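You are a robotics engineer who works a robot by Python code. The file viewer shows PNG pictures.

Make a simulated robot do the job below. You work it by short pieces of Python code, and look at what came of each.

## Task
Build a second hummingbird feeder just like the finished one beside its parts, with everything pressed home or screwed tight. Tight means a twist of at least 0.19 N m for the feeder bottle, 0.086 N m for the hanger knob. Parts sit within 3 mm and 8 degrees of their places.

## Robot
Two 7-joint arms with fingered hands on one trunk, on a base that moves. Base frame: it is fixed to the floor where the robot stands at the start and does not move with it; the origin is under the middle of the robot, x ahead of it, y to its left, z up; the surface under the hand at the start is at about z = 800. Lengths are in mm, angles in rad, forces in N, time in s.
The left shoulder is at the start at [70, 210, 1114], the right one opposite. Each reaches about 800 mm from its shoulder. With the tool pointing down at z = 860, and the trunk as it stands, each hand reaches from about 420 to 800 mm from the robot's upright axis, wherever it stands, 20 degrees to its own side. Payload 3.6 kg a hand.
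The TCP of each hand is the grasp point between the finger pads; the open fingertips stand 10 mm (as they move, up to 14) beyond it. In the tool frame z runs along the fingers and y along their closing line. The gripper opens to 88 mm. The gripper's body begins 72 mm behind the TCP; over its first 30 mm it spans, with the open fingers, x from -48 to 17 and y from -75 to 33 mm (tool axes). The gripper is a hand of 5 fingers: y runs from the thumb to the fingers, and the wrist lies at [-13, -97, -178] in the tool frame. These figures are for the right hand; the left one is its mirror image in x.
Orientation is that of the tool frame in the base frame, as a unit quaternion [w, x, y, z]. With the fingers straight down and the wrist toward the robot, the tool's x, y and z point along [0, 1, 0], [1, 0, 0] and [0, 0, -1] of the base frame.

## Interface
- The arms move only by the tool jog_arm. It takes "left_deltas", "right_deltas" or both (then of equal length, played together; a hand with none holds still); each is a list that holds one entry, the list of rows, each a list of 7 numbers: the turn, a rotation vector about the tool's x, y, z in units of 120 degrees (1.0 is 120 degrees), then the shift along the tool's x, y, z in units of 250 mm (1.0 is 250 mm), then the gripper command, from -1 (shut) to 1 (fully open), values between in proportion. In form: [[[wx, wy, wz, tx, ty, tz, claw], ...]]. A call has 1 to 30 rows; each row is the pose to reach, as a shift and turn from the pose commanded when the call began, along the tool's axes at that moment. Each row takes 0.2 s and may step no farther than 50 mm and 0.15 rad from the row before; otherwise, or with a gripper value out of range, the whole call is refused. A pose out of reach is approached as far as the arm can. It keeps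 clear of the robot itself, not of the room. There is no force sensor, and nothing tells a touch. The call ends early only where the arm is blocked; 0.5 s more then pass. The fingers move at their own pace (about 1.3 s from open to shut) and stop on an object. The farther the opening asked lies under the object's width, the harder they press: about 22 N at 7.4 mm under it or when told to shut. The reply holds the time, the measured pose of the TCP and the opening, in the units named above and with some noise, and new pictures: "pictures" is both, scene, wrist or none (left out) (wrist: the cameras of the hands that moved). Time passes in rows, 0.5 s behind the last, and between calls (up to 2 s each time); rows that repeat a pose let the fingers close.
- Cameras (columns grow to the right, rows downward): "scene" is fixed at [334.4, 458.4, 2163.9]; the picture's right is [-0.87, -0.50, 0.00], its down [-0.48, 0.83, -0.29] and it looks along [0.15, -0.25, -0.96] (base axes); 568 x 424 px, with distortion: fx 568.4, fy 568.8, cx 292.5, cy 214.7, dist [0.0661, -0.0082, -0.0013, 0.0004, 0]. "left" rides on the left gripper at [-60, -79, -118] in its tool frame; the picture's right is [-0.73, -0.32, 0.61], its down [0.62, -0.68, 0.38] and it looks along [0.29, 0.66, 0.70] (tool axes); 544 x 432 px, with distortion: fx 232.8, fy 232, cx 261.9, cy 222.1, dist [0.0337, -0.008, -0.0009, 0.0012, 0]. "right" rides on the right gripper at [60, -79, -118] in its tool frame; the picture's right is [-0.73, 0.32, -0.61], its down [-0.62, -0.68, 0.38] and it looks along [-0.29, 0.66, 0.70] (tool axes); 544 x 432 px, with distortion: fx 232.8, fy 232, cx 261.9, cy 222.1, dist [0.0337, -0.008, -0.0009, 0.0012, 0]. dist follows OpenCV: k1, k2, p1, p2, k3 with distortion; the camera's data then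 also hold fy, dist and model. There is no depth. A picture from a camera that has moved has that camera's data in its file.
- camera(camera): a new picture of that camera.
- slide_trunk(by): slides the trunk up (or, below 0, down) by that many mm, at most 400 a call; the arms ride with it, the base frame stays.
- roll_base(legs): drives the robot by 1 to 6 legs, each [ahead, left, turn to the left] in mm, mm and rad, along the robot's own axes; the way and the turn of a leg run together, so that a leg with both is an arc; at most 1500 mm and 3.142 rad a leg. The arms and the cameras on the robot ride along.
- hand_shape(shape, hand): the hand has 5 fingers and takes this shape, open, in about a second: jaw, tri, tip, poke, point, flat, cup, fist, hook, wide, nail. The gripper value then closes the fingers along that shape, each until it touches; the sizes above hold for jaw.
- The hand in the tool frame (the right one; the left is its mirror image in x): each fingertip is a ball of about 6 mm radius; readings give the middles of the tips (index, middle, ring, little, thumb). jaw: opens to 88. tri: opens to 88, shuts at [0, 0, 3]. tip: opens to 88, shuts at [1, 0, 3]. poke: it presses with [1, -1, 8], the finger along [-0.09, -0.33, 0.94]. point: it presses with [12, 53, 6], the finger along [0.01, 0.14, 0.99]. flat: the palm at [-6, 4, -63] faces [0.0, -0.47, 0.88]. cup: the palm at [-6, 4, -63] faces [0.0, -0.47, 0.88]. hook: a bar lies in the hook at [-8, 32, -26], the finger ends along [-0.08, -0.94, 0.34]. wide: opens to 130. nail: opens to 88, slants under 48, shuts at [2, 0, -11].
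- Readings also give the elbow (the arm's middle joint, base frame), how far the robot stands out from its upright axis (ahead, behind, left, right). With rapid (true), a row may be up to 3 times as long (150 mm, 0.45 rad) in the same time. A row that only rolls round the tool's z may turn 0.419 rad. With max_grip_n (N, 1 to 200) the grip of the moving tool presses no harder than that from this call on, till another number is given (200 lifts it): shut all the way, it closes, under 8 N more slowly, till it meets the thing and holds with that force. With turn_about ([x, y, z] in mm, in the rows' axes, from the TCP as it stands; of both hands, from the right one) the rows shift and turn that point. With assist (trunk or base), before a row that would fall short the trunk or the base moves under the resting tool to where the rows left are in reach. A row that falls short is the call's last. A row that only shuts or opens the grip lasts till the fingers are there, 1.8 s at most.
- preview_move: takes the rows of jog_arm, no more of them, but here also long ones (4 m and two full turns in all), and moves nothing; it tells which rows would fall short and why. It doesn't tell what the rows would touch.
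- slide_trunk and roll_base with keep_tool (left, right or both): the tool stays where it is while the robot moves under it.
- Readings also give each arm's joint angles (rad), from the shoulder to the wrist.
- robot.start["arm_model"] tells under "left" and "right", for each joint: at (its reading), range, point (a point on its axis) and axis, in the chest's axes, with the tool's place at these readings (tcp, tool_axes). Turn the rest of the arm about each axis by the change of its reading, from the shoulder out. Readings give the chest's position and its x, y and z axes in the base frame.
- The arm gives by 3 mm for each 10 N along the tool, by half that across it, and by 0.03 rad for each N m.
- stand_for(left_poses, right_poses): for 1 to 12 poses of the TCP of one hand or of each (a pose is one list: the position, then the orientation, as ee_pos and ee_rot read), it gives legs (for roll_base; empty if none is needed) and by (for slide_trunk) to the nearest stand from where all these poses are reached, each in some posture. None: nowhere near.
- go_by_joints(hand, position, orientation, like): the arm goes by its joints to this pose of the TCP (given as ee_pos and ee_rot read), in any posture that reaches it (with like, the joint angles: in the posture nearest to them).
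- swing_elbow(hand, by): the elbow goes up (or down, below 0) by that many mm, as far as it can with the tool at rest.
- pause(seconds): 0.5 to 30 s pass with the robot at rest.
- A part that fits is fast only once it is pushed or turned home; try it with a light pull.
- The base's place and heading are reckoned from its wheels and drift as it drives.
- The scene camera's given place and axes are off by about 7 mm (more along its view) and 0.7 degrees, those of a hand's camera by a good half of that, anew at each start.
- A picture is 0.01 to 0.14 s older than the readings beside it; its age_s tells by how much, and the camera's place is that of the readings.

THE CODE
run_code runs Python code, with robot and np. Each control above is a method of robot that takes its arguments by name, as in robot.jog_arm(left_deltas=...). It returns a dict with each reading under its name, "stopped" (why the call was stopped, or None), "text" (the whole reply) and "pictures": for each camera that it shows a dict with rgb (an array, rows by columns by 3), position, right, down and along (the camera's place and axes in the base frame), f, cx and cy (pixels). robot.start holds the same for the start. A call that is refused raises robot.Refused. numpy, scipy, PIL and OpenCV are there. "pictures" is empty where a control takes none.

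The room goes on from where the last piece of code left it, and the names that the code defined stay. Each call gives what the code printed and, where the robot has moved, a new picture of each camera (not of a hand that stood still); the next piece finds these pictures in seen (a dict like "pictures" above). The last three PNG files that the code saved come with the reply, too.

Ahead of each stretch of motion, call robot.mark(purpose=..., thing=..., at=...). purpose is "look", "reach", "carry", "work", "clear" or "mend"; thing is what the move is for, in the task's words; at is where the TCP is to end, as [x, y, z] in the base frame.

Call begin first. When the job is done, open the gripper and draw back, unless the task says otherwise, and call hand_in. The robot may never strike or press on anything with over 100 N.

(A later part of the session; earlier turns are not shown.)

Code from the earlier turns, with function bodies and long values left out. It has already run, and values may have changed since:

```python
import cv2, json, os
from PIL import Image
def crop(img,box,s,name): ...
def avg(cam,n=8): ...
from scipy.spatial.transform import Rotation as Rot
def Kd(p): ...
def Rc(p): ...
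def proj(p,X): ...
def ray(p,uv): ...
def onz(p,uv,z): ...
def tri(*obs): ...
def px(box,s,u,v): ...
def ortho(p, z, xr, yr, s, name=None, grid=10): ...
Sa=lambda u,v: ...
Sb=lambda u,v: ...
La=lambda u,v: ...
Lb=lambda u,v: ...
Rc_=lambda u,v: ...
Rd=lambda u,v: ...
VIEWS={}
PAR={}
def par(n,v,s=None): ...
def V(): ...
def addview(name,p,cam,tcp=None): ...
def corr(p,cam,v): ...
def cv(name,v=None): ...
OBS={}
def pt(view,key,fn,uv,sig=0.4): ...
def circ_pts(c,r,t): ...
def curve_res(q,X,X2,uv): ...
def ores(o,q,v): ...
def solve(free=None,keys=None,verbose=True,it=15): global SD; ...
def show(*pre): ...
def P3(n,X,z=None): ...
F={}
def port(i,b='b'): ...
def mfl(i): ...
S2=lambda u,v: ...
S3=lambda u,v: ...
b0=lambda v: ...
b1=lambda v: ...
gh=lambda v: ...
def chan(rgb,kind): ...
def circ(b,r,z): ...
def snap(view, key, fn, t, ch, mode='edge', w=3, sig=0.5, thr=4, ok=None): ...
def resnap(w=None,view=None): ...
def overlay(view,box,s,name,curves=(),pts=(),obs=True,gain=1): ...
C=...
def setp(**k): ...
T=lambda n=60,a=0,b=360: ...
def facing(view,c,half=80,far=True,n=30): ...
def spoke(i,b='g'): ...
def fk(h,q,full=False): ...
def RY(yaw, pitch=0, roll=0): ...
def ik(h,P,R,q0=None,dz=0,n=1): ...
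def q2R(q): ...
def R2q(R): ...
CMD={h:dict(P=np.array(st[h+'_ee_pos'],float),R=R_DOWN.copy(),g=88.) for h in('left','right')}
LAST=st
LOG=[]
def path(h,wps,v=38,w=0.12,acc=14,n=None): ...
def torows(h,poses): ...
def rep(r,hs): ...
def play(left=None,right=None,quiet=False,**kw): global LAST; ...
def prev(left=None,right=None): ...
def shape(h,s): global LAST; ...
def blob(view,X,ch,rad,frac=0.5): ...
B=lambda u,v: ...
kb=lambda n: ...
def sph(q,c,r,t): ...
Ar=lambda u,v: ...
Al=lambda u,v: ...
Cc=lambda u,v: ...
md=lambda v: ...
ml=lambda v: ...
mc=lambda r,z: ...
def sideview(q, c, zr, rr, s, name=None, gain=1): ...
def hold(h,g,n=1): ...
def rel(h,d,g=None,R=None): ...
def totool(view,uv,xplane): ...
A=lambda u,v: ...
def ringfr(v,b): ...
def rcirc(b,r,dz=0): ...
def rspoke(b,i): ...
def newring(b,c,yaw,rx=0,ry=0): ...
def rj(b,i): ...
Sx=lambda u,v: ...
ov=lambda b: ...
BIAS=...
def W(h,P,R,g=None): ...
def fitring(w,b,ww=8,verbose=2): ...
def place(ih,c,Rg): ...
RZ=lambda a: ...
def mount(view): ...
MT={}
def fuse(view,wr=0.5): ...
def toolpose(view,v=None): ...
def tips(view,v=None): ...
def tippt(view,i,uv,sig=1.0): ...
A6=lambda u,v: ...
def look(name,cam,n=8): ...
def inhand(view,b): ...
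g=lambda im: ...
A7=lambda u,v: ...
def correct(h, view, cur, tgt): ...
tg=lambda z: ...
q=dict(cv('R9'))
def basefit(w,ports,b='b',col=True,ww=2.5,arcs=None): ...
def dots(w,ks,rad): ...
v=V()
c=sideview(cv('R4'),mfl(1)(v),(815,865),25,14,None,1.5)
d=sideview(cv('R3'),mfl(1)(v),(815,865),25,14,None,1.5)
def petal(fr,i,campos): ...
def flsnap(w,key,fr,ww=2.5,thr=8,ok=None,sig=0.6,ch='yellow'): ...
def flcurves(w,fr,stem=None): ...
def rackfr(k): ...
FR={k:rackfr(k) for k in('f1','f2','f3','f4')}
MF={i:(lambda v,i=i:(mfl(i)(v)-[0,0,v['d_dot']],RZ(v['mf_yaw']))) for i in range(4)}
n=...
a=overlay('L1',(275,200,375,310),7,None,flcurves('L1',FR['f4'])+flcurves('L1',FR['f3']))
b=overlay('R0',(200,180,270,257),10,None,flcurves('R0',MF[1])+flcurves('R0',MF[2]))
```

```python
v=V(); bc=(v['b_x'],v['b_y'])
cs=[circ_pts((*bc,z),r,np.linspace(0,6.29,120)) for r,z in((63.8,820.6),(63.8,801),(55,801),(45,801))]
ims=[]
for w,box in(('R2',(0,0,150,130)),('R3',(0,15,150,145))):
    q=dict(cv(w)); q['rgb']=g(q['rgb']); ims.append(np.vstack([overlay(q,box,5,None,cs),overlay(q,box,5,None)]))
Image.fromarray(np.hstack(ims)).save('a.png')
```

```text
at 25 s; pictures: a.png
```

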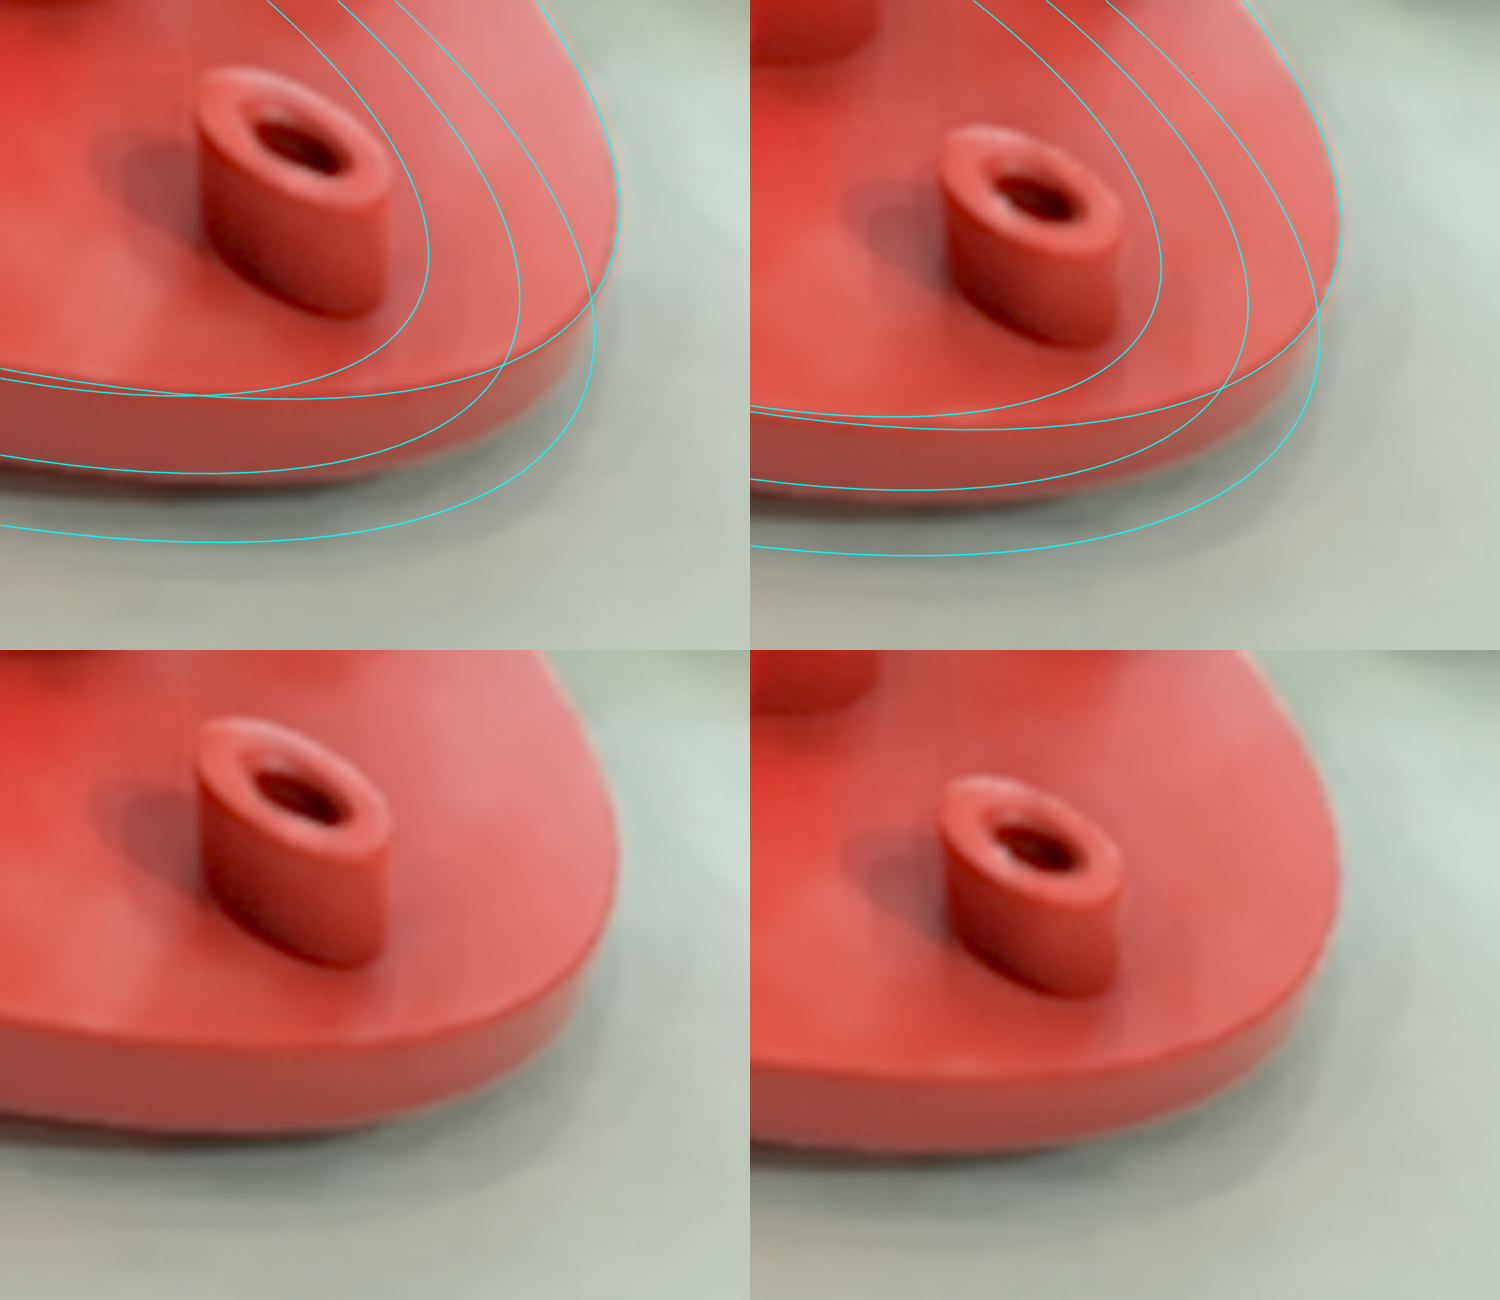

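```python
def camat(h,P,R):
    t,M=MT[h]; p=dict(VIEWS['R9' if h=='right' else 'L1']['p']); p['position']=np.array(P)+R@t; p['right'],p['down'],p['along']=M@R.T; return corr(p,h,V())
v=V(); PT=np.array([port(i)(v) for i in range(4)]); print(PT)
for P,R in(((560,-160,860),RY(75,30)),((560,-150,855),RY(70,25,15)),((555,-150,850),RY(65,20,25))):
    q=camat('right',P,R); print(q['position'],proj(q,PT+[0,0,10]).round(0).tolist(),'wrist',np.array(P)+R@[-13,-97,-178],'z',R[:,2],ik('right',np.array(P,float),R,LAST['right_joint angles']))
print(V()['f4_x'],V()['f4_y'],V()['f_z']-V()['d_dot'], toolpose('L1')[0]-CMD['left']['P'])
print([ (np.array(l[2]['left_ee_pos'])-CMD['left']['P']).round(1).tolist() for l in LOG])
print([ (Rot.from_matrix(q2R(l[2]['left_ee_rot'])@CMD['left']['R'].T).as_rotvec()*1000).round(0).tolist() for l in LOG])
print(np.mean([l[2]['left_fingertips'] for l in LOG],0),np.std([l[2]['left_fingertips'] for l in LOG],0))
```

```text
[[514.32  13.55 833.43]
 [450.28  35.21 833.43]
 [428.63 -28.83 833.43]
 [492.67 -50.49 833.43]]
[ 496.81 -153.75  999.33] [[289.0, 21.0], [221.0, -76.0], [144.0, -22.0], [229.0, 77.0]] wrist [ 573.85 -158.54 1062.65] z [-0.13 -0.48 -0.87] (array([ 1.65,  0.51, -1.87,  1.32,  1.77, -1.23, -0.55]), np.float64(9.629060420773948e-06))
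[ 525.33 -155.72 1004.03] [[232.0, 56.0], [154.0, 6.0], [99.0, 66.0], [189.0, 118.0]] wrist [ 609.39 -185.72 1048.77] z [-0.38 -0.3  -0.88] (array([ 1.62,  0.45, -1.92,  1.08,  2.09, -1.26, -0.58]), np.float64(1.4630399859517024e-05))
[ 535.52 -172.91 1000.14] [[208.0, 84.0], [134.0, 59.0], [92.0, 116.0], [177.0, 144.0]] wrist [ 617.86 -221.08 1029.61] z [-0.51 -0.1  -0.85] (array([ 1.5 ,  0.5 , -1.75,  0.99,  2.13, -1.33, -0.54]), np.float64(0.00011817396232062285))
521.0542709822073 259.58756577271976 830.2092810973495 [-1.8  -0.73  0.81]
[[-1.5, -0.8, 0.7], [-1.4, -0.9, 0.7], [-1.3, -0.9, 0.6], [-1.3, -0.9, 0.6], [-1.3, -0.8, 0.6], [-1.3, -0.8, 0.6], [-1.3, -0.7, 0.6], [-1.0, -0.6, -0.3], [-1.0, -0.6, -0.3], [-1.0, -0.6, -0.3]]
[[1.0, 1.0, 1.0], [1.0, 1.0, 1.0], [1.0, 1.0, 1.0], [1.0, 1.0, 1.0], [1.0, 1.0, 1.0], [1.0, 1.0, 1.0], [1.0, 1.0, 1.0], [-1.0, 1.0, 1.0], [-1.0, 1.0, 1.0], [-1.0, 1.0, 1.0]]
[[ -6.7  30.3   3.2]
 [  7.2  31.2   3. ]
 [ 20.1  -6.2 -46.4]
 [ 29.6  -7.2 -51.7]
 [ -0.4 -30.5   3.1]] [[0. 0. 0.]
 [0. 0. 0.]
 [0. 0. 0.]
 [0. 0. 0.]
 [0. 0. 0.]]
at 25 s; pictures: none, as the robot has not moved
```

```python
for P,R in(((560,-160,860),RY(75,-30)),((545,-160,855),RY(70,-25,15)),((535,-160,850),RY(65,-20,25)),((520,-160,850),RY(60,-20,30))):
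    q=camat('right',P,R); print(q['position'],proj(q,PT+[0,0,10]).round(0).tolist(),'wrist',np.array(P)+R@[-13,-97,-178],'z',R[:,2],ik('right',np.array(P,float),R,LAST['right_joint angles']))
```

```text
[ 466.91 -265.32  920.73] [[194.0, 157.0], [143.0, 113.0], [102.0, 106.0], [171.0, 164.0]] wrist [ 527.78 -330.47  965.65] z [ 0.13  0.48 -0.87] (array([ 1.62,  0.86, -2.15,  1.4 ,  0.11,  0.73,  1.22]), np.float64(6.102906527737717e-05))
[ 473.39 -267.21  937.6 ] [[211.0, 169.0], [160.0, 139.0], [123.0, 145.0], [190.0, 183.0]] wrist [ 545.66 -329.61  966.78] z [-0.1   0.47 -0.88] (array([ 1.33,  0.86, -1.67,  1.3 ,  2.71, -0.93, -1.37]), np.float64(6.018556158735181e-05))
[ 477.6  -264.23  946.37] [[218.0, 169.0], [165.0, 148.0], [131.0, 162.0], [199.0, 188.0]] wrist [ 552.81 -327.68  963.26] z [-0.25  0.46 -0.85] (array([ 1.38,  0.83, -1.77,  1.25,  2.75, -0.99, -1.22]), np.float64(0.00022982509892401009))
[ 463.63 -264.62  946.56] [[222.0, 176.0], [167.0, 161.0], [138.0, 178.0], [208.0, 196.0]] wrist [ 536.   -332.8   955.57] z [-0.28  0.51 -0.81] (array([ 1.34,  0.88, -1.73,  1.33,  2.76, -0.95, -1.15]), np.float64(6.850834753689739e-06))
at 25 s; pictures: none, as the robot has not moved
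```

```python
def ikpath(h,poses,dz=0):
    q=np.array(LAST[h+'_joint angles']); out=[]
    for P,R,_ in poses: q,e=ik(h,P,R,q,dz); out.append(np.r_[q,e])
    return np.array(out)
for P,R in(((540,-160,850),RY(55,-15,10)),((530,-155,845),RY(50,-15,15)),((520,-150,845),RY(45,-15,20)),((500,-70,830),RY(26,0,45))):
    q=camat('right',P,R); print(q['position'],proj(q,PT+[0,0,10]).round(0).tolist(),'wrist',np.array(P)+R@[-13,-97,-178]); print(ikpath('right',path('right',[(P,R)],n=4))[-2:])
print(proj(camat('right',(0,0,0),RY(0)),np.array([[0,0,0],[30,0,0]])))
```

```text
[ 443.84 -224.73  950.04] [[185.0, 125.0], [111.0, 84.0], [69.0, 106.0], [169.0, 155.0]] wrist [ 496.38 -298.51  992.04]
[[ 1.28  0.98 -1.55  1.77  1.7  -0.55 -0.23  0.  ]
 [ 1.18  0.98 -1.42  1.64  2.   -0.65 -0.64  0.  ]]
[ 436.48 -218.81  948.09] [[184.0, 133.0], [107.0, 100.0], [71.0, 128.0], [174.0, 165.0]] wrist [ 486.64 -297.88  982.72]
[[ 1.26  1.   -1.56  1.79  1.69 -0.52 -0.14  0.  ]
 [ 1.15  1.   -1.41  1.67  1.99 -0.62 -0.54  0.  ]]
[ 428.83 -213.77  950.2 ] [[182.0, 144.0], [104.0, 121.0], [75.0, 154.0], [178.0, 179.0]] wrist [ 475.64 -297.74  977.17]
[[ 1.34  1.01 -1.67  1.83  1.72 -0.44 -0.05  0.  ]
 [ 1.22  1.03 -1.54  1.71  2.08 -0.53 -0.49  0.  ]]
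[ 445.74 -138.04  955.98] [[202.0, 192.0], [115.0, 223.0], [119.0, 295.0], [232.0, 247.0]] wrist [ 472.02 -233.91  946.67]
[[ 1.32  0.87 -1.71  1.81  1.58 -0.43  0.61  0.  ]
 [ 1.22  0.88 -1.62  1.71  1.99 -0.43  0.19  0.  ]]
[[263.61 268.29]
 [276.48 234.89]]
at 25 s; pictures: none, as the robot has not moved
```

```python
BIAS['left']=[np.array([-1.4,-0.7,0.6]),np.array([0,1,1])*1e-3]
v=V(); c,R=FR['f4'](v); Pg=c+[0,0,3.0]
robot.mark(purpose='reach',thing='first flower (the right hand draws back from the perch ring)',at=Pg.tolist())
pr=path('right',[rel('right',(15,-35,12)),W('right',(545,-165,850),RY(55,-15,10),53.5)],v=35,acc=12)
pl=path('left',[W('left',Pg,RY(1.2),41)],n=len(pr))
r=play(pl,pr); print(r['left_fingertips'])
look('L2','left'); look('R10','right')
dots('L2',('f1','f2','f3','f4'),8)
for it in range(2):
    print([flsnap('L2',k,FR[k],3) for k in('f2','f3','f4')]); solve(verbose=False)
show('left','f4','f_z','L2')
overlay('L2',(200,190,330,330),8,'a.png',flcurves('L2',FR['f4'])+[sph(cv('L2'),c,5.5,T(40)) for c in tips('L2')[[0,1,4]]],gain=1.4)
c,R=FR['f4'](V()); print((tips('L2')[[0,1,4]]-c)@R)
```

```text
left t=27.6 pos [520.7 259.6 832.7] err [-1.75 -0.69  0.09] rot err(mrad) [ 1. -3. -6.] w 41.3 q [1.431, 1.127, -1.74, 2.012, 0.768, -0.998, 1.182]
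right t=27.6 pos [ 544.  -165.8  850.5] err [-2.7  0.1  1.5] rot err(mrad) [ 0.  1. -2.] w 55.0 q [1.377, 0.991, -1.682, 1.616, 2.218, -0.574, -0.782]
[[-6.7, 25.9, 2.7], [7.8, 26.9, 2.6], [20.9, -5.5, -46.4], [31.4, -7.0, -50.7], [0.5, -26.7, 2.4]]
[56, 62, 58]
[60, 64, 60]
left_tx=3.6(0.6); left_rx=0.0061(0.0022); left_ty=2.4(0.5); left_ry=-0.0135(0.0025); left_tz=2.3(0.8); left_rz=0.0035(0.0017); f_z=833.0(0.7); f4_x=520.9(0.6); f4_y=259.6(0.5); f4_yaw=0.0215(0.0092); L2_ntx=0.3(0.3); L2_nrx=-0.0(0.0016); L2_nty=-0.1(0.3); L2_nry=-0.0(0.0019); L2_ntz=0.4(0.3); L2_nrz=0.0(0.0014)
[[ 25.85  -7.17   0.02]
 [ 26.94   7.32   0.13]
 [-26.71   0.33   0.07]]
at 28 s; pictures: scene, right, left, a.png
```

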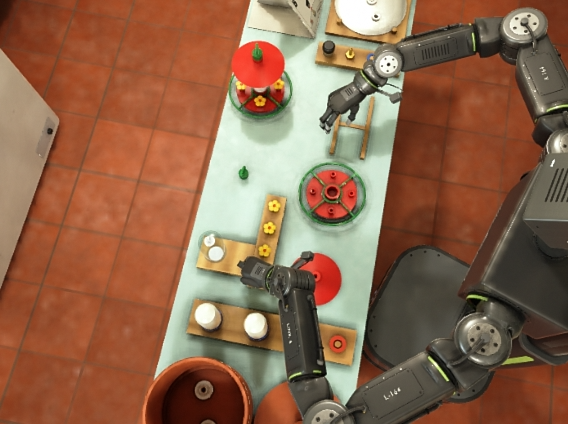

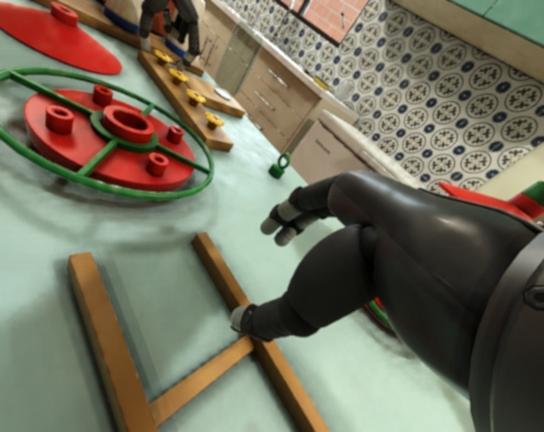

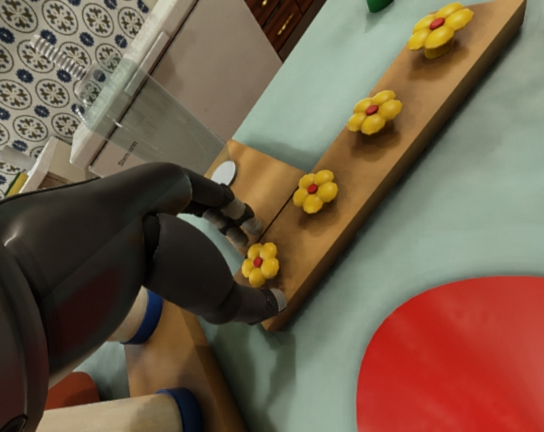

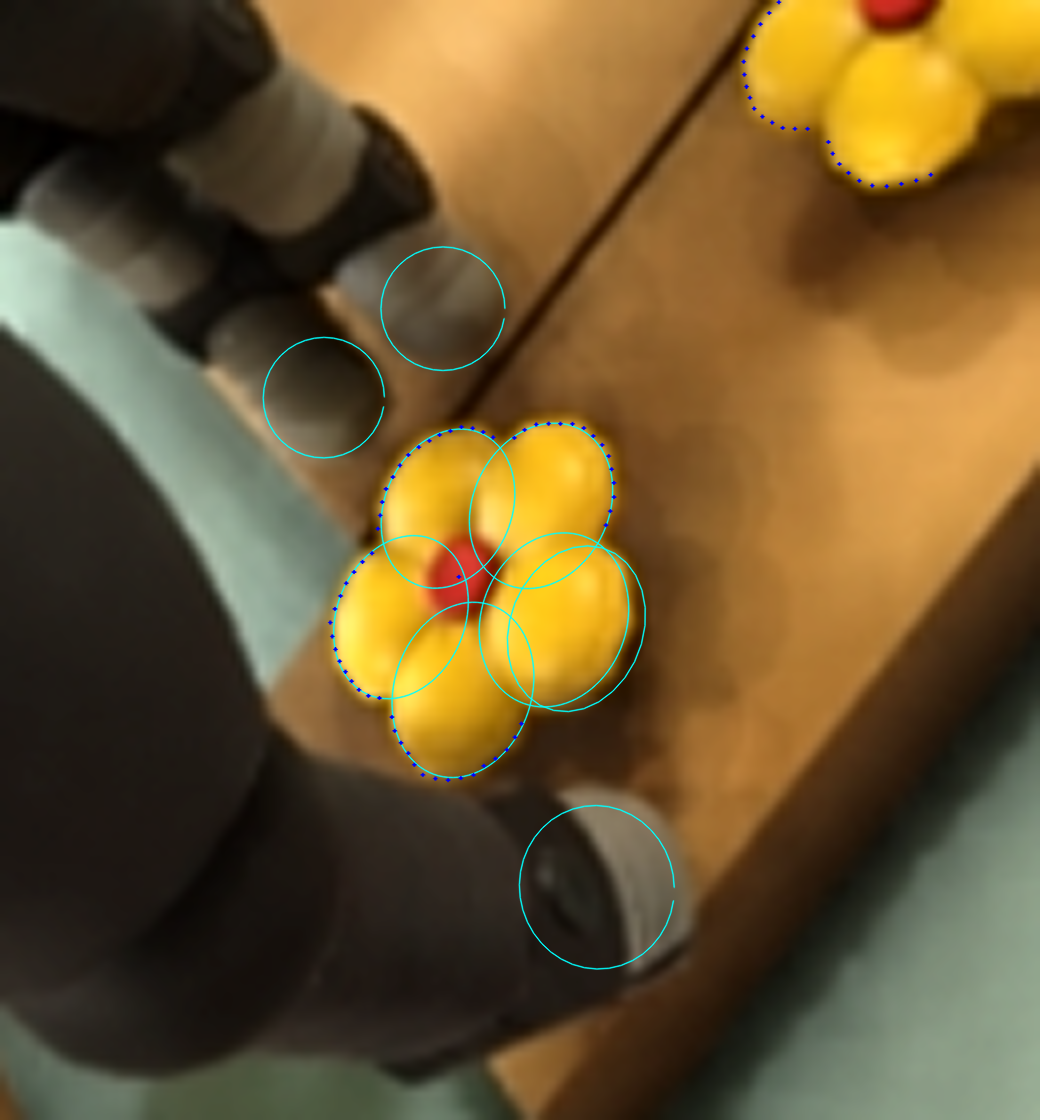

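```python
A8=lambda u,v: px((200,190),8,u,v)
tippt('L2',0,A8(446,303),.8); tippt('L2',1,A8(327,396),.8); tippt('L2',4,A8(600,878),1.5)
r=play(left=[rel('left',(0,0,-0.5),21)]+[rel('left',(0,0,-0.5),21)]*5,max_grip_n=4); print(r['left_fingertips'])
look('L3','left')
def heldflower(w,b,c,R,stem=None,verbose=True):
    rv=Rot.from_matrix(R).as_euler('ZYX'); newring(b,c,rv[0],R[2,1]*0-R[1,2],R[0,2]); fr=lambda v:ringfr(v,b)
    dot=lambda v:(lambda cR:cR[0]+cR[1][:,2]*v['d_dot'])(fr(v))
    for n in('rx','ry'): PAR[b+'_'+n][2]=0.15
    for n in'xyz': PAR[b+'_'+n][2]=3
    for it in range(3):
        pt(w,b+'dot',dot,blob(w,dot(V()),'red',7),0.3)
        if it: n=flsnap(w,b,fr,3 if it==1 else 2)
        solve(free=lambda n:n.startswith(b+'_'),keys=lambda k:k[0]==w and k[1].startswith(b),verbose=False)
    c,R=fr(V()); ih=inhand(w,b)
    if verbose: print(n,'centre',c,'normal',R[:,2].round(3).tolist(),'yaw %.1f'%np.degrees(V()[b+'_yaw']),'in tool',ih[0],ih[1][:,2].round(3).tolist()); print('tips',((tips(w)[[0,1,4]]-c)@R).round(1).tolist())
    return fr
fr=heldflower('L3','h3',*FR['f4'](V()))
overlay('L3',(200,190,330,330),8,'a.png',flcurves('L3',fr)+[sph(cv('L3'),c,5.5,T(40)) for c in tips('L3')[[0,1,4]]],gain=1.4)
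```

```text
left t=29.5 pos [520.6 259.1 832.9] err [-1.85 -1.19  0.79] rot err(mrad) [ 1. -3. -3.] w 22.4 q [1.429, 1.126, -1.74, 2.011, 0.766, -0.998, 1.183]
[[-7.7, 17.3, 4.4], [7.6, 17.1, 2.9], [20.3, -5.0, -50.6], [31.1, -5.9, -56.2], [0.6, -20.3, 2.4]]
43 centre [520.15 259.05 830.78] normal [0.012, -0.019, 1.0] yaw 1.5 in tool [ 0.58 -0.2   1.56] [-0.017, 0.015, -1.0]
tips [[17.5, -8.5, -2.4], [17.4, 6.8, -1.2], [-20.1, 0.2, -1.1]]
at 30 s; pictures: scene, left, a.png
```

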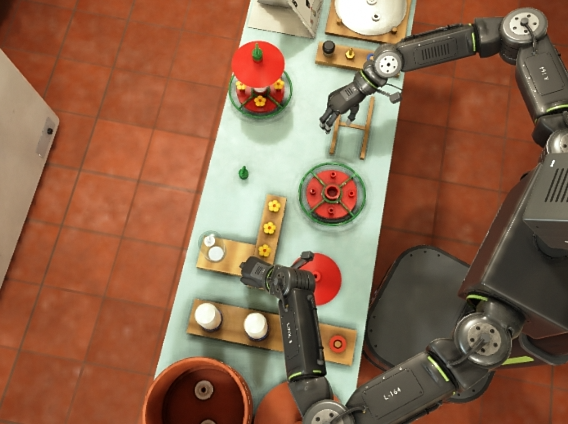

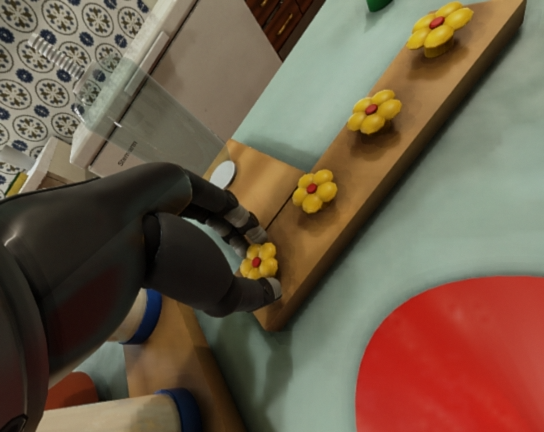

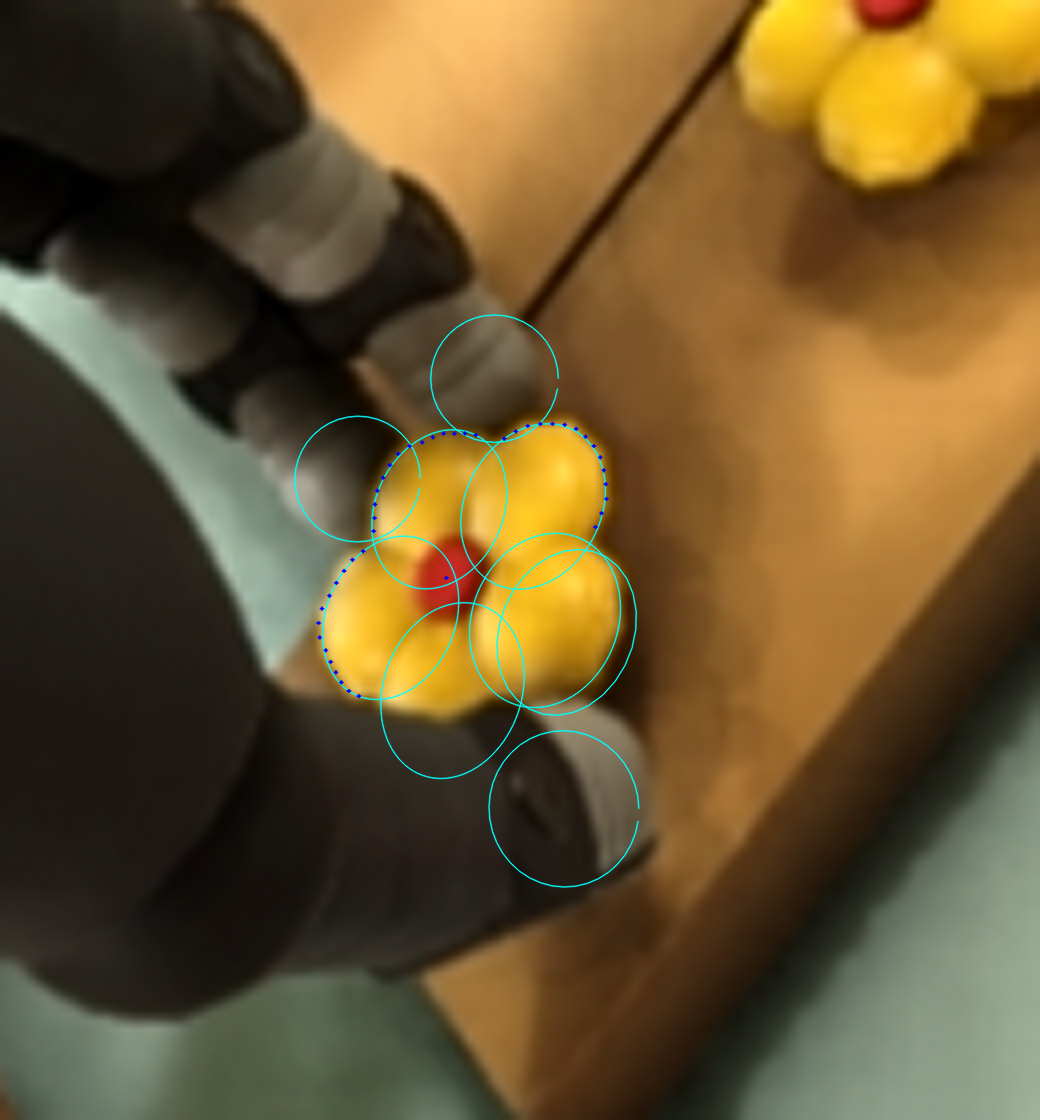

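```python
def flcarry(ih,i,z=866):
    v=V(); pc=port(i,BASE)(v); P,R=place(ih,(pc[0],pc[1],z),RZ(v[BASE+'_yaw']-np.radians(18)))
    robot.mark(purpose='carry',thing='flower',at=(P-[0,0,z-847]).tolist())
    a=path('left',[rel('left',(0,0,20))],n=3); a=[(CMD['left']['P']+[0,0,d],CMD['left']['R'],CMD['left']['g']) for d in(3,9,17)]
    sv=CMD['left']; CMD['left']=dict(P=a[-1][0],R=a[-1][1],g=sv['g']); d=P-a[-1][0]; d[2]=0; d/=np.linalg.norm(d)
    b=path('left',[(a[-1][0]+d*6+[0,0,20],sv['R']),(a[-1][0]+d*35+[0,0,30],None),W('left',P-d*25+[0,0,16],R),W('left',P,R)],v=36,acc=14); CMD['left']=sv
    return play(left=a+b+b[-1:])
BASE='b'
ih=(inhand('L3','h3')[0],RY(1.2).T@RZ(np.radians(1.5)))
r=flcarry(ih,3); print(r['left_fingertips'])
look('L4','left'); look('R11','right')
P,R=toolpose('L4'); fr=heldflower('L4','h4',P+R@ih[0],R@ih[1])
def gam(w,p=0.6): q=dict(cv(w)); q['rgb']=(255*(q['rgb']/255.)**p).astype(np.uint8); return q
overlay(gam('L4'),(210,200,350,340),8,'a.png',flcurves('L4',fr,12)+[C['po3'],C['pi3']])
c=proj(cv('R11'),port(3)(V())+[0,0,15])[0].astype(int)
overlay(gam('R11'),(c[0]-50,c[1]-50,c[0]+50,c[1]+50),10,'b.png',flcurves('R11',fr,12)+[C['po3'],C['pi3']])
```

```text
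left t=33.8 pos [492.2 -53.6 866.2] err [-2.13 -3.24 -0.76] rot err(mrad) [-1. -1.  4.] w 24.3 q [1.834, 0.075, -2.046, 1.785, 1.086, -1.285, 2.007]
[[-6.5, 16.7, 3.2], [7.6, 17.1, 2.9], [20.3, -5.0, -50.6], [29.9, -6.3, -55.5], [0.3, -19.2, 2.5]]
36 centre [492.7  -52.33 864.44] normal [0.055, -0.008, 0.998] yaw 8.9 in tool [0.93 0.42 1.94] [-0.016, 0.055, -0.998]
tips [[16.2, -7.7, -0.2], [16.8, 6.4, -0.2], [-19.6, -0.4, -1.6]]
at 34 s; pictures: scene, left, a.png, b.png
```

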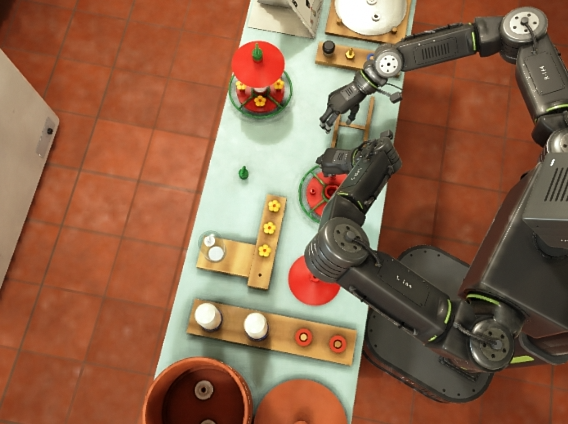

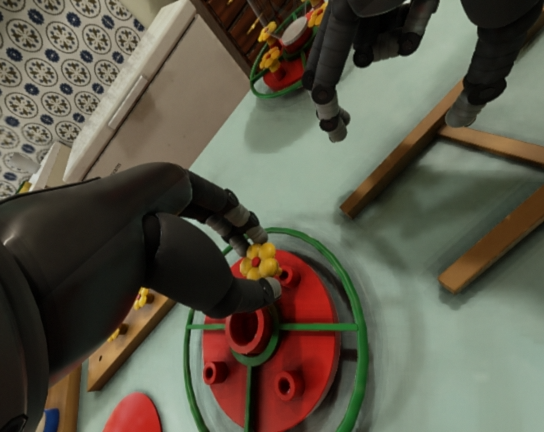

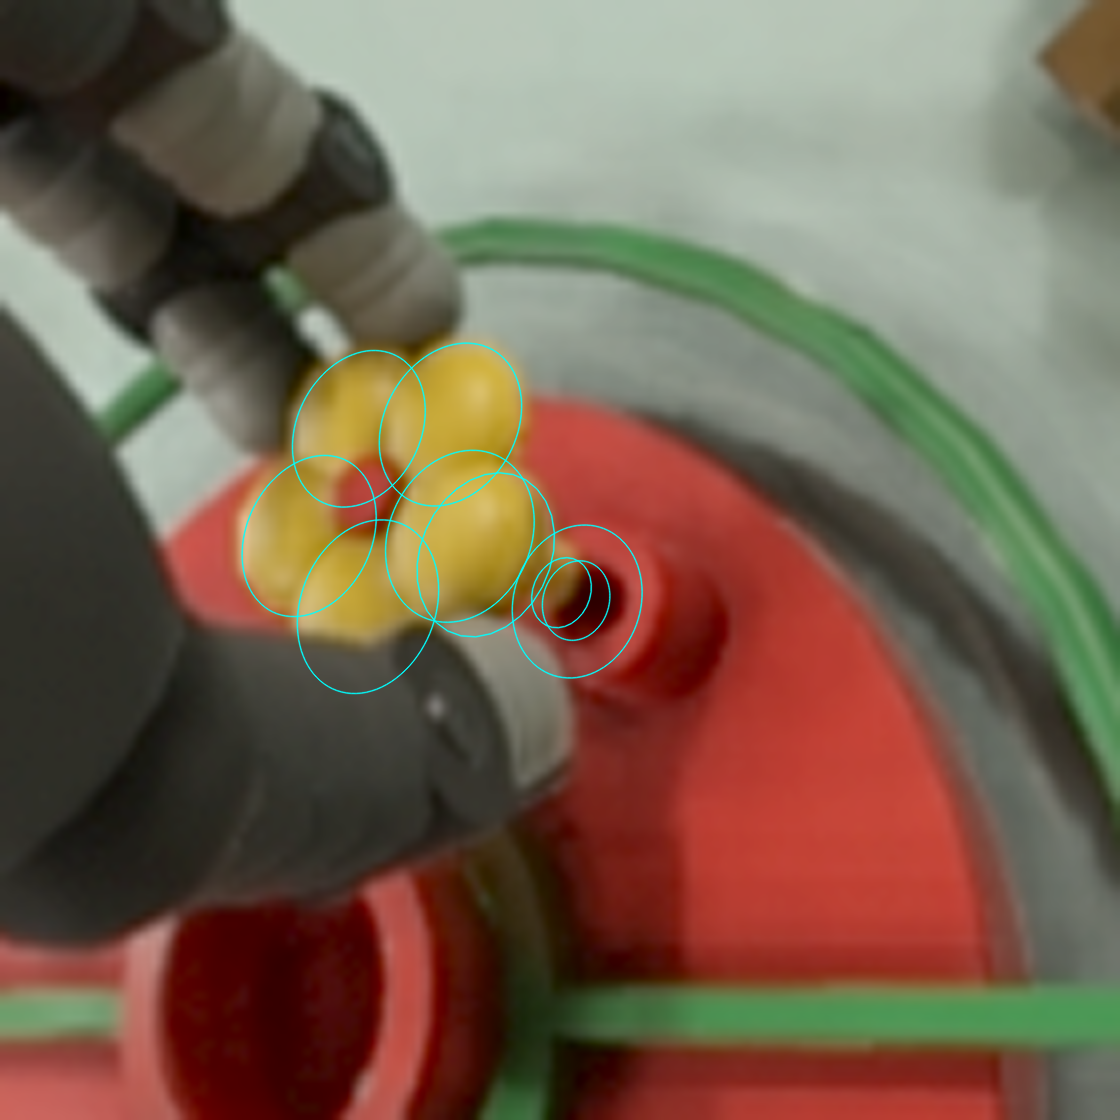

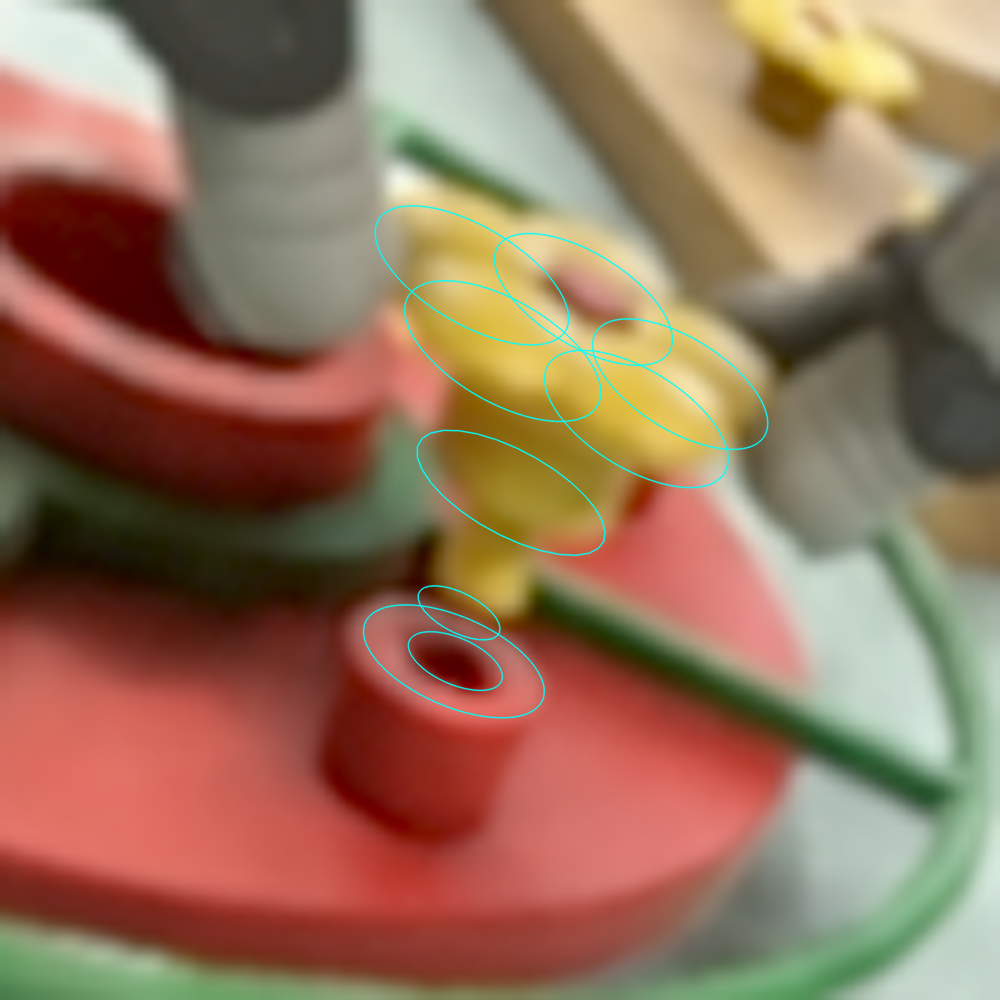

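```python
par('d_stemR',3.3); par('d_tip',-24)
def cylside(fr,r,side,campos):
    # silhouette line of a cylinder on the frame's axis; inside lies to the left of the direction of travel
    def fn(v,t):
        c,R=fr(v); ax=R[:,2]; rr=v[r] if isinstance(r,str) else r; d=c-campos; d=d-ax*(d@ax); D=np.linalg.norm(d); d/=D; e=np.cross(d,ax)
        return c+side*e*rr*np.sqrt(1-(rr/D)**2)-d*rr*rr/D+np.outer(np.asarray(t)*side,ax)
    return fn
def cylsnap(w,key,fr,r,z0,z1,ch,n=6,ww=2.5,thr=6,sides=(1,-1),sig=0.6):
    return [snap(w,key+'s%d'%s,cylside(fr,r,s,cv(w)['position']),np.linspace(z0,z1,n)*s,ch,'edge',ww,sig,thr) for s in sides]
def fcirc(fr,r,z):
    def fn(v,t):
        c,R=fr(v); return c+circ_pts((0,0,v[z] if isinstance(z,str) else z),v[r] if isinstance(r,str) else r,np.asarray(t,float))@R.T
    return fn
def loosen(w,s=1.5,sr=0.004):
    for a in 'xyz': PAR[w+'_nt'+a][2]=s; PAR[w+'_nr'+a][2]=sr
def ringsnap(w,b,ww=6): return snap(w,'ring',rcirc(b,'d_ringR'),T(100),'green','ridge',ww,thr=2,sig=0.8)
loosen('L4'); loosen('R11',1.0)
for n in('x','y','z'): PAR['h4_'+n][2]=5
dot=lambda b:(lambda v:(lambda cR:cR[0]+cR[1][:,2]*v['d_dot'])(ringfr(v,b)))
pt('R11','h4dot',dot('h4'),blob('R11',dot('h4')(V()),'red',4),0.5)
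for it in range(3):
    basefit('L4',(1,2),col=T(20,120,330),arcs=T(20,-90,10),ww=3.5 if it==0 else 2.5); ringsnap('L4','g9',7)
    basefit('R11',(2,3),col=False,arcs=T(14,0,40),ww=2.5); ringsnap('R11','g9',7)
    if it:
        print(flsnap('L4','h4',fr,2),flsnap('R11','h4',fr,2.5),cylsnap('R11','h4stem',fr,'d_stemR',-22,-18,'yellow',4),cylsnap('R11','h4body',fr,'d_bodyR',-12,-9,'G',3,thr=3),
          snap('R11','h4tip',fcirc(fr,'d_stemR','d_tip'),facing('R11',PT[3],50,False,6),'G','edge',3),snap('L4','h4tip',fcirc(fr,'d_stemR','d_tip'),facing('L4',PT[3],60,False,7),'G','edge',3))
    solve(verbose=2 if it==2 else False)
show('left','right','L4','R11','h4','b_','d_stem','d_tip','d_body','d_portz')
c,R=fr(V()); print('tip',c+R[:,2]*V()['d_tip'],'port',port(3)(V()),'normal',R[:,2].round(3).tolist(),'tool',toolpose('L4')[0]-CMD['left']['P'])
def flc(w,fr): return flcurves(w,fr)+[fcirc(fr,'d_stemR','d_tip')]
overlay('L4',(210,200,350,420),5,'a.png',flc('L4',fr)+[C['po3'],C['pi3'],C['rim'],C['pi2'],C['coli']],gain=1.3)
c=proj(cv('R11'),port(3)(V())+[0,0,15])[0].astype(int)
overlay('R11',(c[0]-50,c[1]-50,c[0]+50,c[1]+50),10,'b.png',flc('R11',fr)+[C['po3'],C['pi3']],gain=1.2)
```

```text
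Traceback (most recent call last):
  File "code36", line 23, in <module>
    basefit('L4',(1,2),col=T(20,120,330),arcs=T(20,-90,10),ww=3.5 if it==0 else 2.5); ringsnap('L4','g9',7)
    ~~~~~~~^^^^^^^^^^^^^^^^^^^^^^^^^^^^^^^^^^^^^^^^^^^^^^^^^^^^^^^^^^^^^^^^^^^^^^^^^
  File "code27", line 4, in basefit
    if col: snap(w,'coli',circ(b,'d_colRi','d_colz'),T(36) if col is True else col,'nR','edge',ww,thr=4,sig=0.8)
       ^^^
ValueError: The truth value of an array with more than one element is ambiguous. Use a.any() or a.all()
at 34 s; pictures: none, as the robot has not moved
```

```python
def basefit(w,ports,b='b',col=True,ww=2.5,arcs=None):
    for i in ports: snap(w,'pi%d'%i,circ(port(i,b),'d_pRi','d_portz'),T(20),'nR','edge',ww,thr=4,sig=0.8)
    if col is not False: snap(w,'coli',circ(b,'d_colRi','d_colz'),T(36) if col is True else col,'nR','edge',ww,thr=4,sig=0.8)
    v=V(); snap(w,'rim',circ(b,'d_rimR','d_rimz'),facing(w,(v[b+'_x'],v[b+'_y']),100,n=50) if arcs is None else arcs,'red','edge',ww+1,thr=12,sig=0.7)
for it in range(3):
    basefit('L4',(1,2),col=T(20,120,330),arcs=T(20,-90,10),ww=3.5 if it==0 else 2.5); ringsnap('L4','g9',7)
    basefit('R11',(2,3),col=False,arcs=T(14,0,40),ww=2.5); ringsnap('R11','g9',7)
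    if it:
        print(flsnap('L4','h4',fr,2),flsnap('R11','h4',fr,2.5),cylsnap('R11','h4stem',fr,'d_stemR',-22,-18,'yellow',4),cylsnap('R11','h4body',fr,'d_bodyR',-12,-9,'G',3,thr=3),
          snap('R11','h4tip',fcirc(fr,'d_stemR','d_tip'),facing('R11',PT[3],50,False,6),'G','edge',3),snap('L4','h4tip',fcirc(fr,'d_stemR','d_tip'),facing('L4',PT[3],60,False,7),'G','edge',3))
    solve(verbose=2 if it==2 else False)
show('left','right','L4','R11','h4','b_','d_stem','d_tip','d_body','d_portz')
c,R=fr(V()); print('tip',c+R[:,2]*V()['d_tip'],'port',port(3)(V()),'normal',R[:,2].round(3).tolist(),'tool',toolpose('L4')[0]-CMD['left']['P'])
def flc(w,fr): return flcurves(w,fr)+[fcirc(fr,'d_stemR','d_tip')]
overlay('L4',(190,200,380,420),5,'a.png',flc('L4',fr)+[C['po3'],C['pi3'],C['rim'],C['pi2'],C['coli']],gain=1.3)
c=proj(cv('R11'),port(3)(V())+[0,0,15])[0].astype(int)
overlay('R11',(c[0]-50,c[1]-50,c[0]+50,c[1]+50),10,'b.png',flc('R11',fr)+[C['po3'],C['pi3']],gain=1.2)
```

```text
36 48 [3, 4] [3, 1] 6 7
34 45 [2, 4] [3, 1] 6 7
   ('R7', 'sp1') rms 1.08 10
   ('R4', 'tip4') rms 1.23 [-0.03  1.74]
   ('R8', 'sp1') rms 1.02 10
   ('R8', 'pi2') rms 1.03 20
   ('R9', 'f3pe1') rms 1.24 12
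   ('L4', 'h4pe1') rms 1.05 6
   ('R11', 'ring') rms 1.02 61
   ('R11', 'h4pe2') rms 1.14 10
   ('R11', 'h4pe3') rms 1.48 5
left_tx=3.6(0.5); left_rx=0.0063(0.0021); left_ty=2.5(0.4); left_ry=-0.0126(0.0022); left_tz=2.2(0.7); left_rz=0.0036(0.0016); right_tx=-3.6(0.3); right_rx=-0.0002(0.0013); right_ty=-1.4(0.3); right_ry=-0.0002(0.0012); right_tz=0.7(0.6); right_rz=-0.0074(0.0011); b_x=471.5(0.4); b_y=-7.7(0.3); b_yaw=0.4596(0.0018); d_portz=833.4(0.5); d_bodyR=7.8(0.3); L4_ntx=-0.2(0.4); L4_nrx=0.0(0.0027); L4_nty=0.3(0.4); L4_nry=-0.0(0.0031); L4_ntz=1.7(0.5); L4_nrz=0.0(0.0027); R11_ntx=0.4(0.5); R11_nrx=-0.0(0.0024); R11_nty=0.8(0.6); R11_nry=-0.0(0.0023); R11_ntz=0.5(0.5); R11_nrz=-0.0(0.0029); h4_x=492.3(0.5); h4_y=-52.0(0.4); h4_z=866.2(0.6); h4_yaw=0.1420(0.0180); h4_rx=0.0047(0.0098); h4_ry=0.0169(0.0105); d_stemR=2.8(0.3); d_tip=-23.9(0.3)
tip [491.87 -51.87 842.35] port [492.7  -50.53 833.36] normal [0.017, -0.005, 1.0] tool [-2.11 -2.68  1.07]
at 34 s; pictures: a.png, b.png
```

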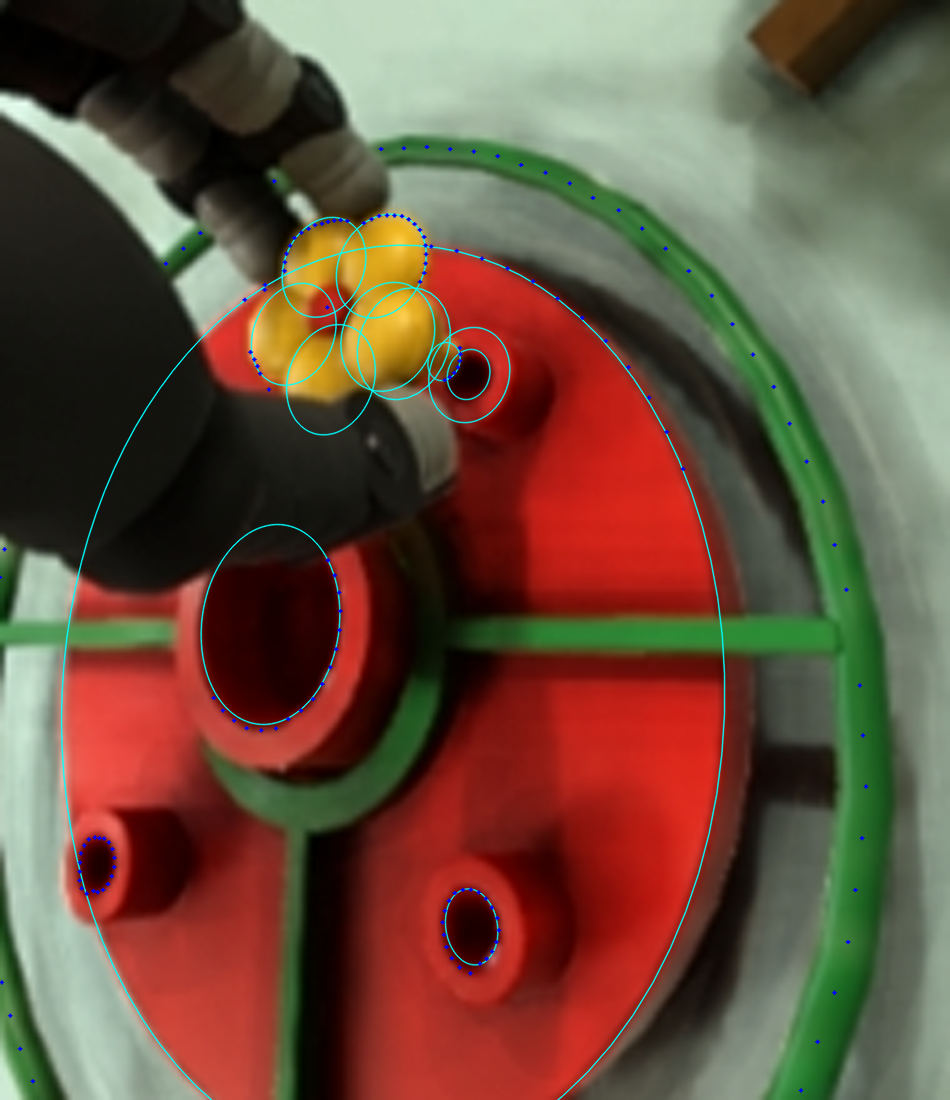

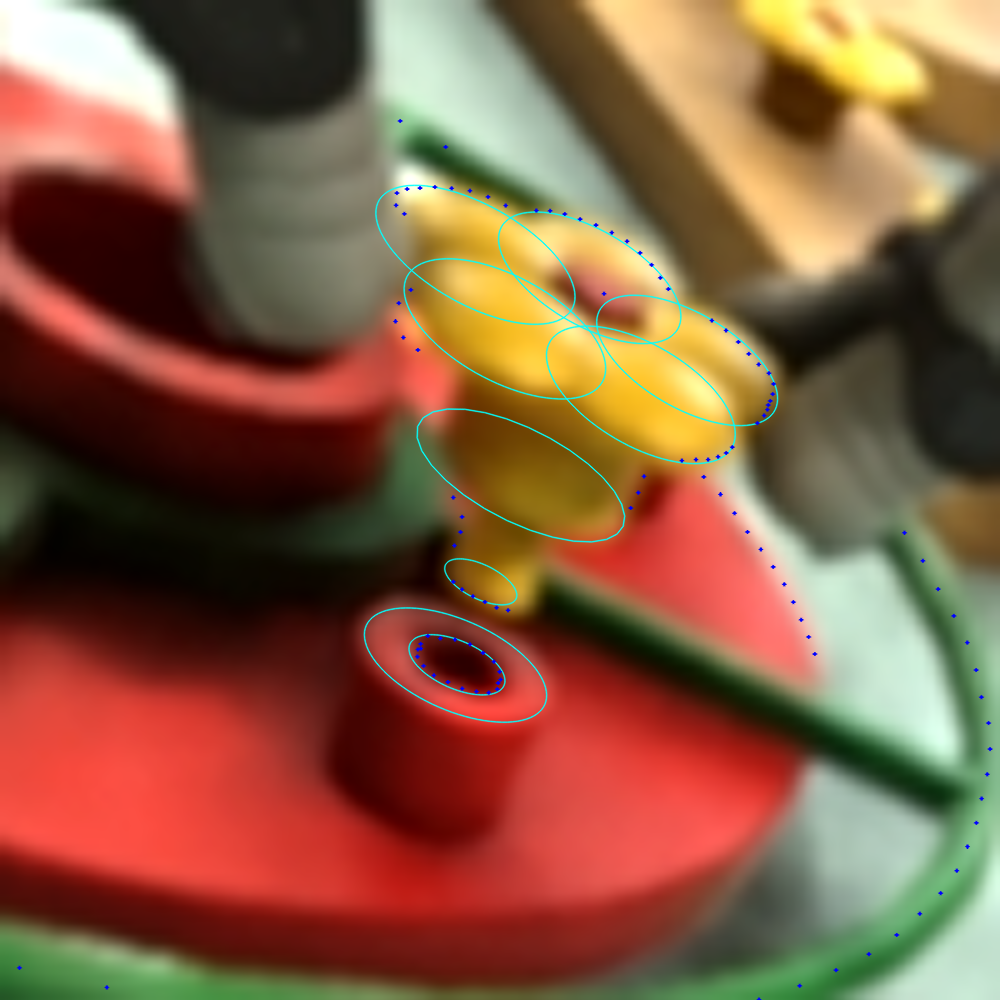

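```python
for k in list(OBS):
    if 'h4stem' in k[1] or 'h4body' in k[1]: OBS.pop(k)
setp(d_bodyR=7.2,d_stemR=3.3); PAR['d_stemR'][2]=0.1
r=play(left=[rel('left',(0.6,1.3,-d)) for d in(2,5,8,11,13,14)]); print(r['left_fingertips'])
look('L5','left'); look('R12','right')
def both(name,wl,wr,fr,i):
    a=overlay(wl,(215,215,315,315),7,None,flc(wl,fr)+[circ(port(i,BASE),'d_pRo','d_portz')],gain=1.3,obs=False)
    c=proj(cv(wr),port(i,BASE)(V())+[0,0,8])[0].astype(int); c=np.maximum(c,35)
    b=overlay(wr,(c[0]-35,c[1]-35,c[0]+35,c[1]+35),10,None,flc(wr,fr)+[circ(port(i,BASE),'d_pRo','d_portz')],gain=1.2,obs=False)
    a2=overlay(wl,(215,215,315,315),7,None,gain=1.3,obs=False); b2=overlay(wr,(c[0]-35,c[1]-35,c[0]+35,c[1]+35),10,None,gain=1.2,obs=False)
    Image.fromarray(np.vstack([np.hstack([a,b]),np.hstack([a2,b2])])).save(name)
ih=inhand('L4','h4'); P,R=toolpose('L5'); fr=heldflower('L5','h5',P+R@ih[0],R@ih[1])
both('a.png','L5','R12',fr,3)
```

```text
left t=35.3 pos [493.2 -49.7 853.7] err [-1.73 -0.64  0.74] rot err(mrad) [-1. -1.  5.] w 24.1 q [1.805, 0.073, -2.063, 1.777, 1.054, -1.274, 2.019]
[[-6.5, 16.7, 3.2], [7.6, 17.1, 2.9], [20.3, -5.0, -50.6], [29.9, -6.3, -55.5], [0.3, -19.2, 2.5]]
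37 centre [493.78 -49.33 851.57] normal [0.036, 0.02, 0.999] yaw 7.8 in tool [1.09 0.14 1.65] [0.014, 0.039, -0.999]
tips [[16.7, -7.5, -1.0], [16.9, 6.6, -0.5], [-19.3, -0.9, -1.6]]
at 35 s; pictures: scene, left, a.png
```

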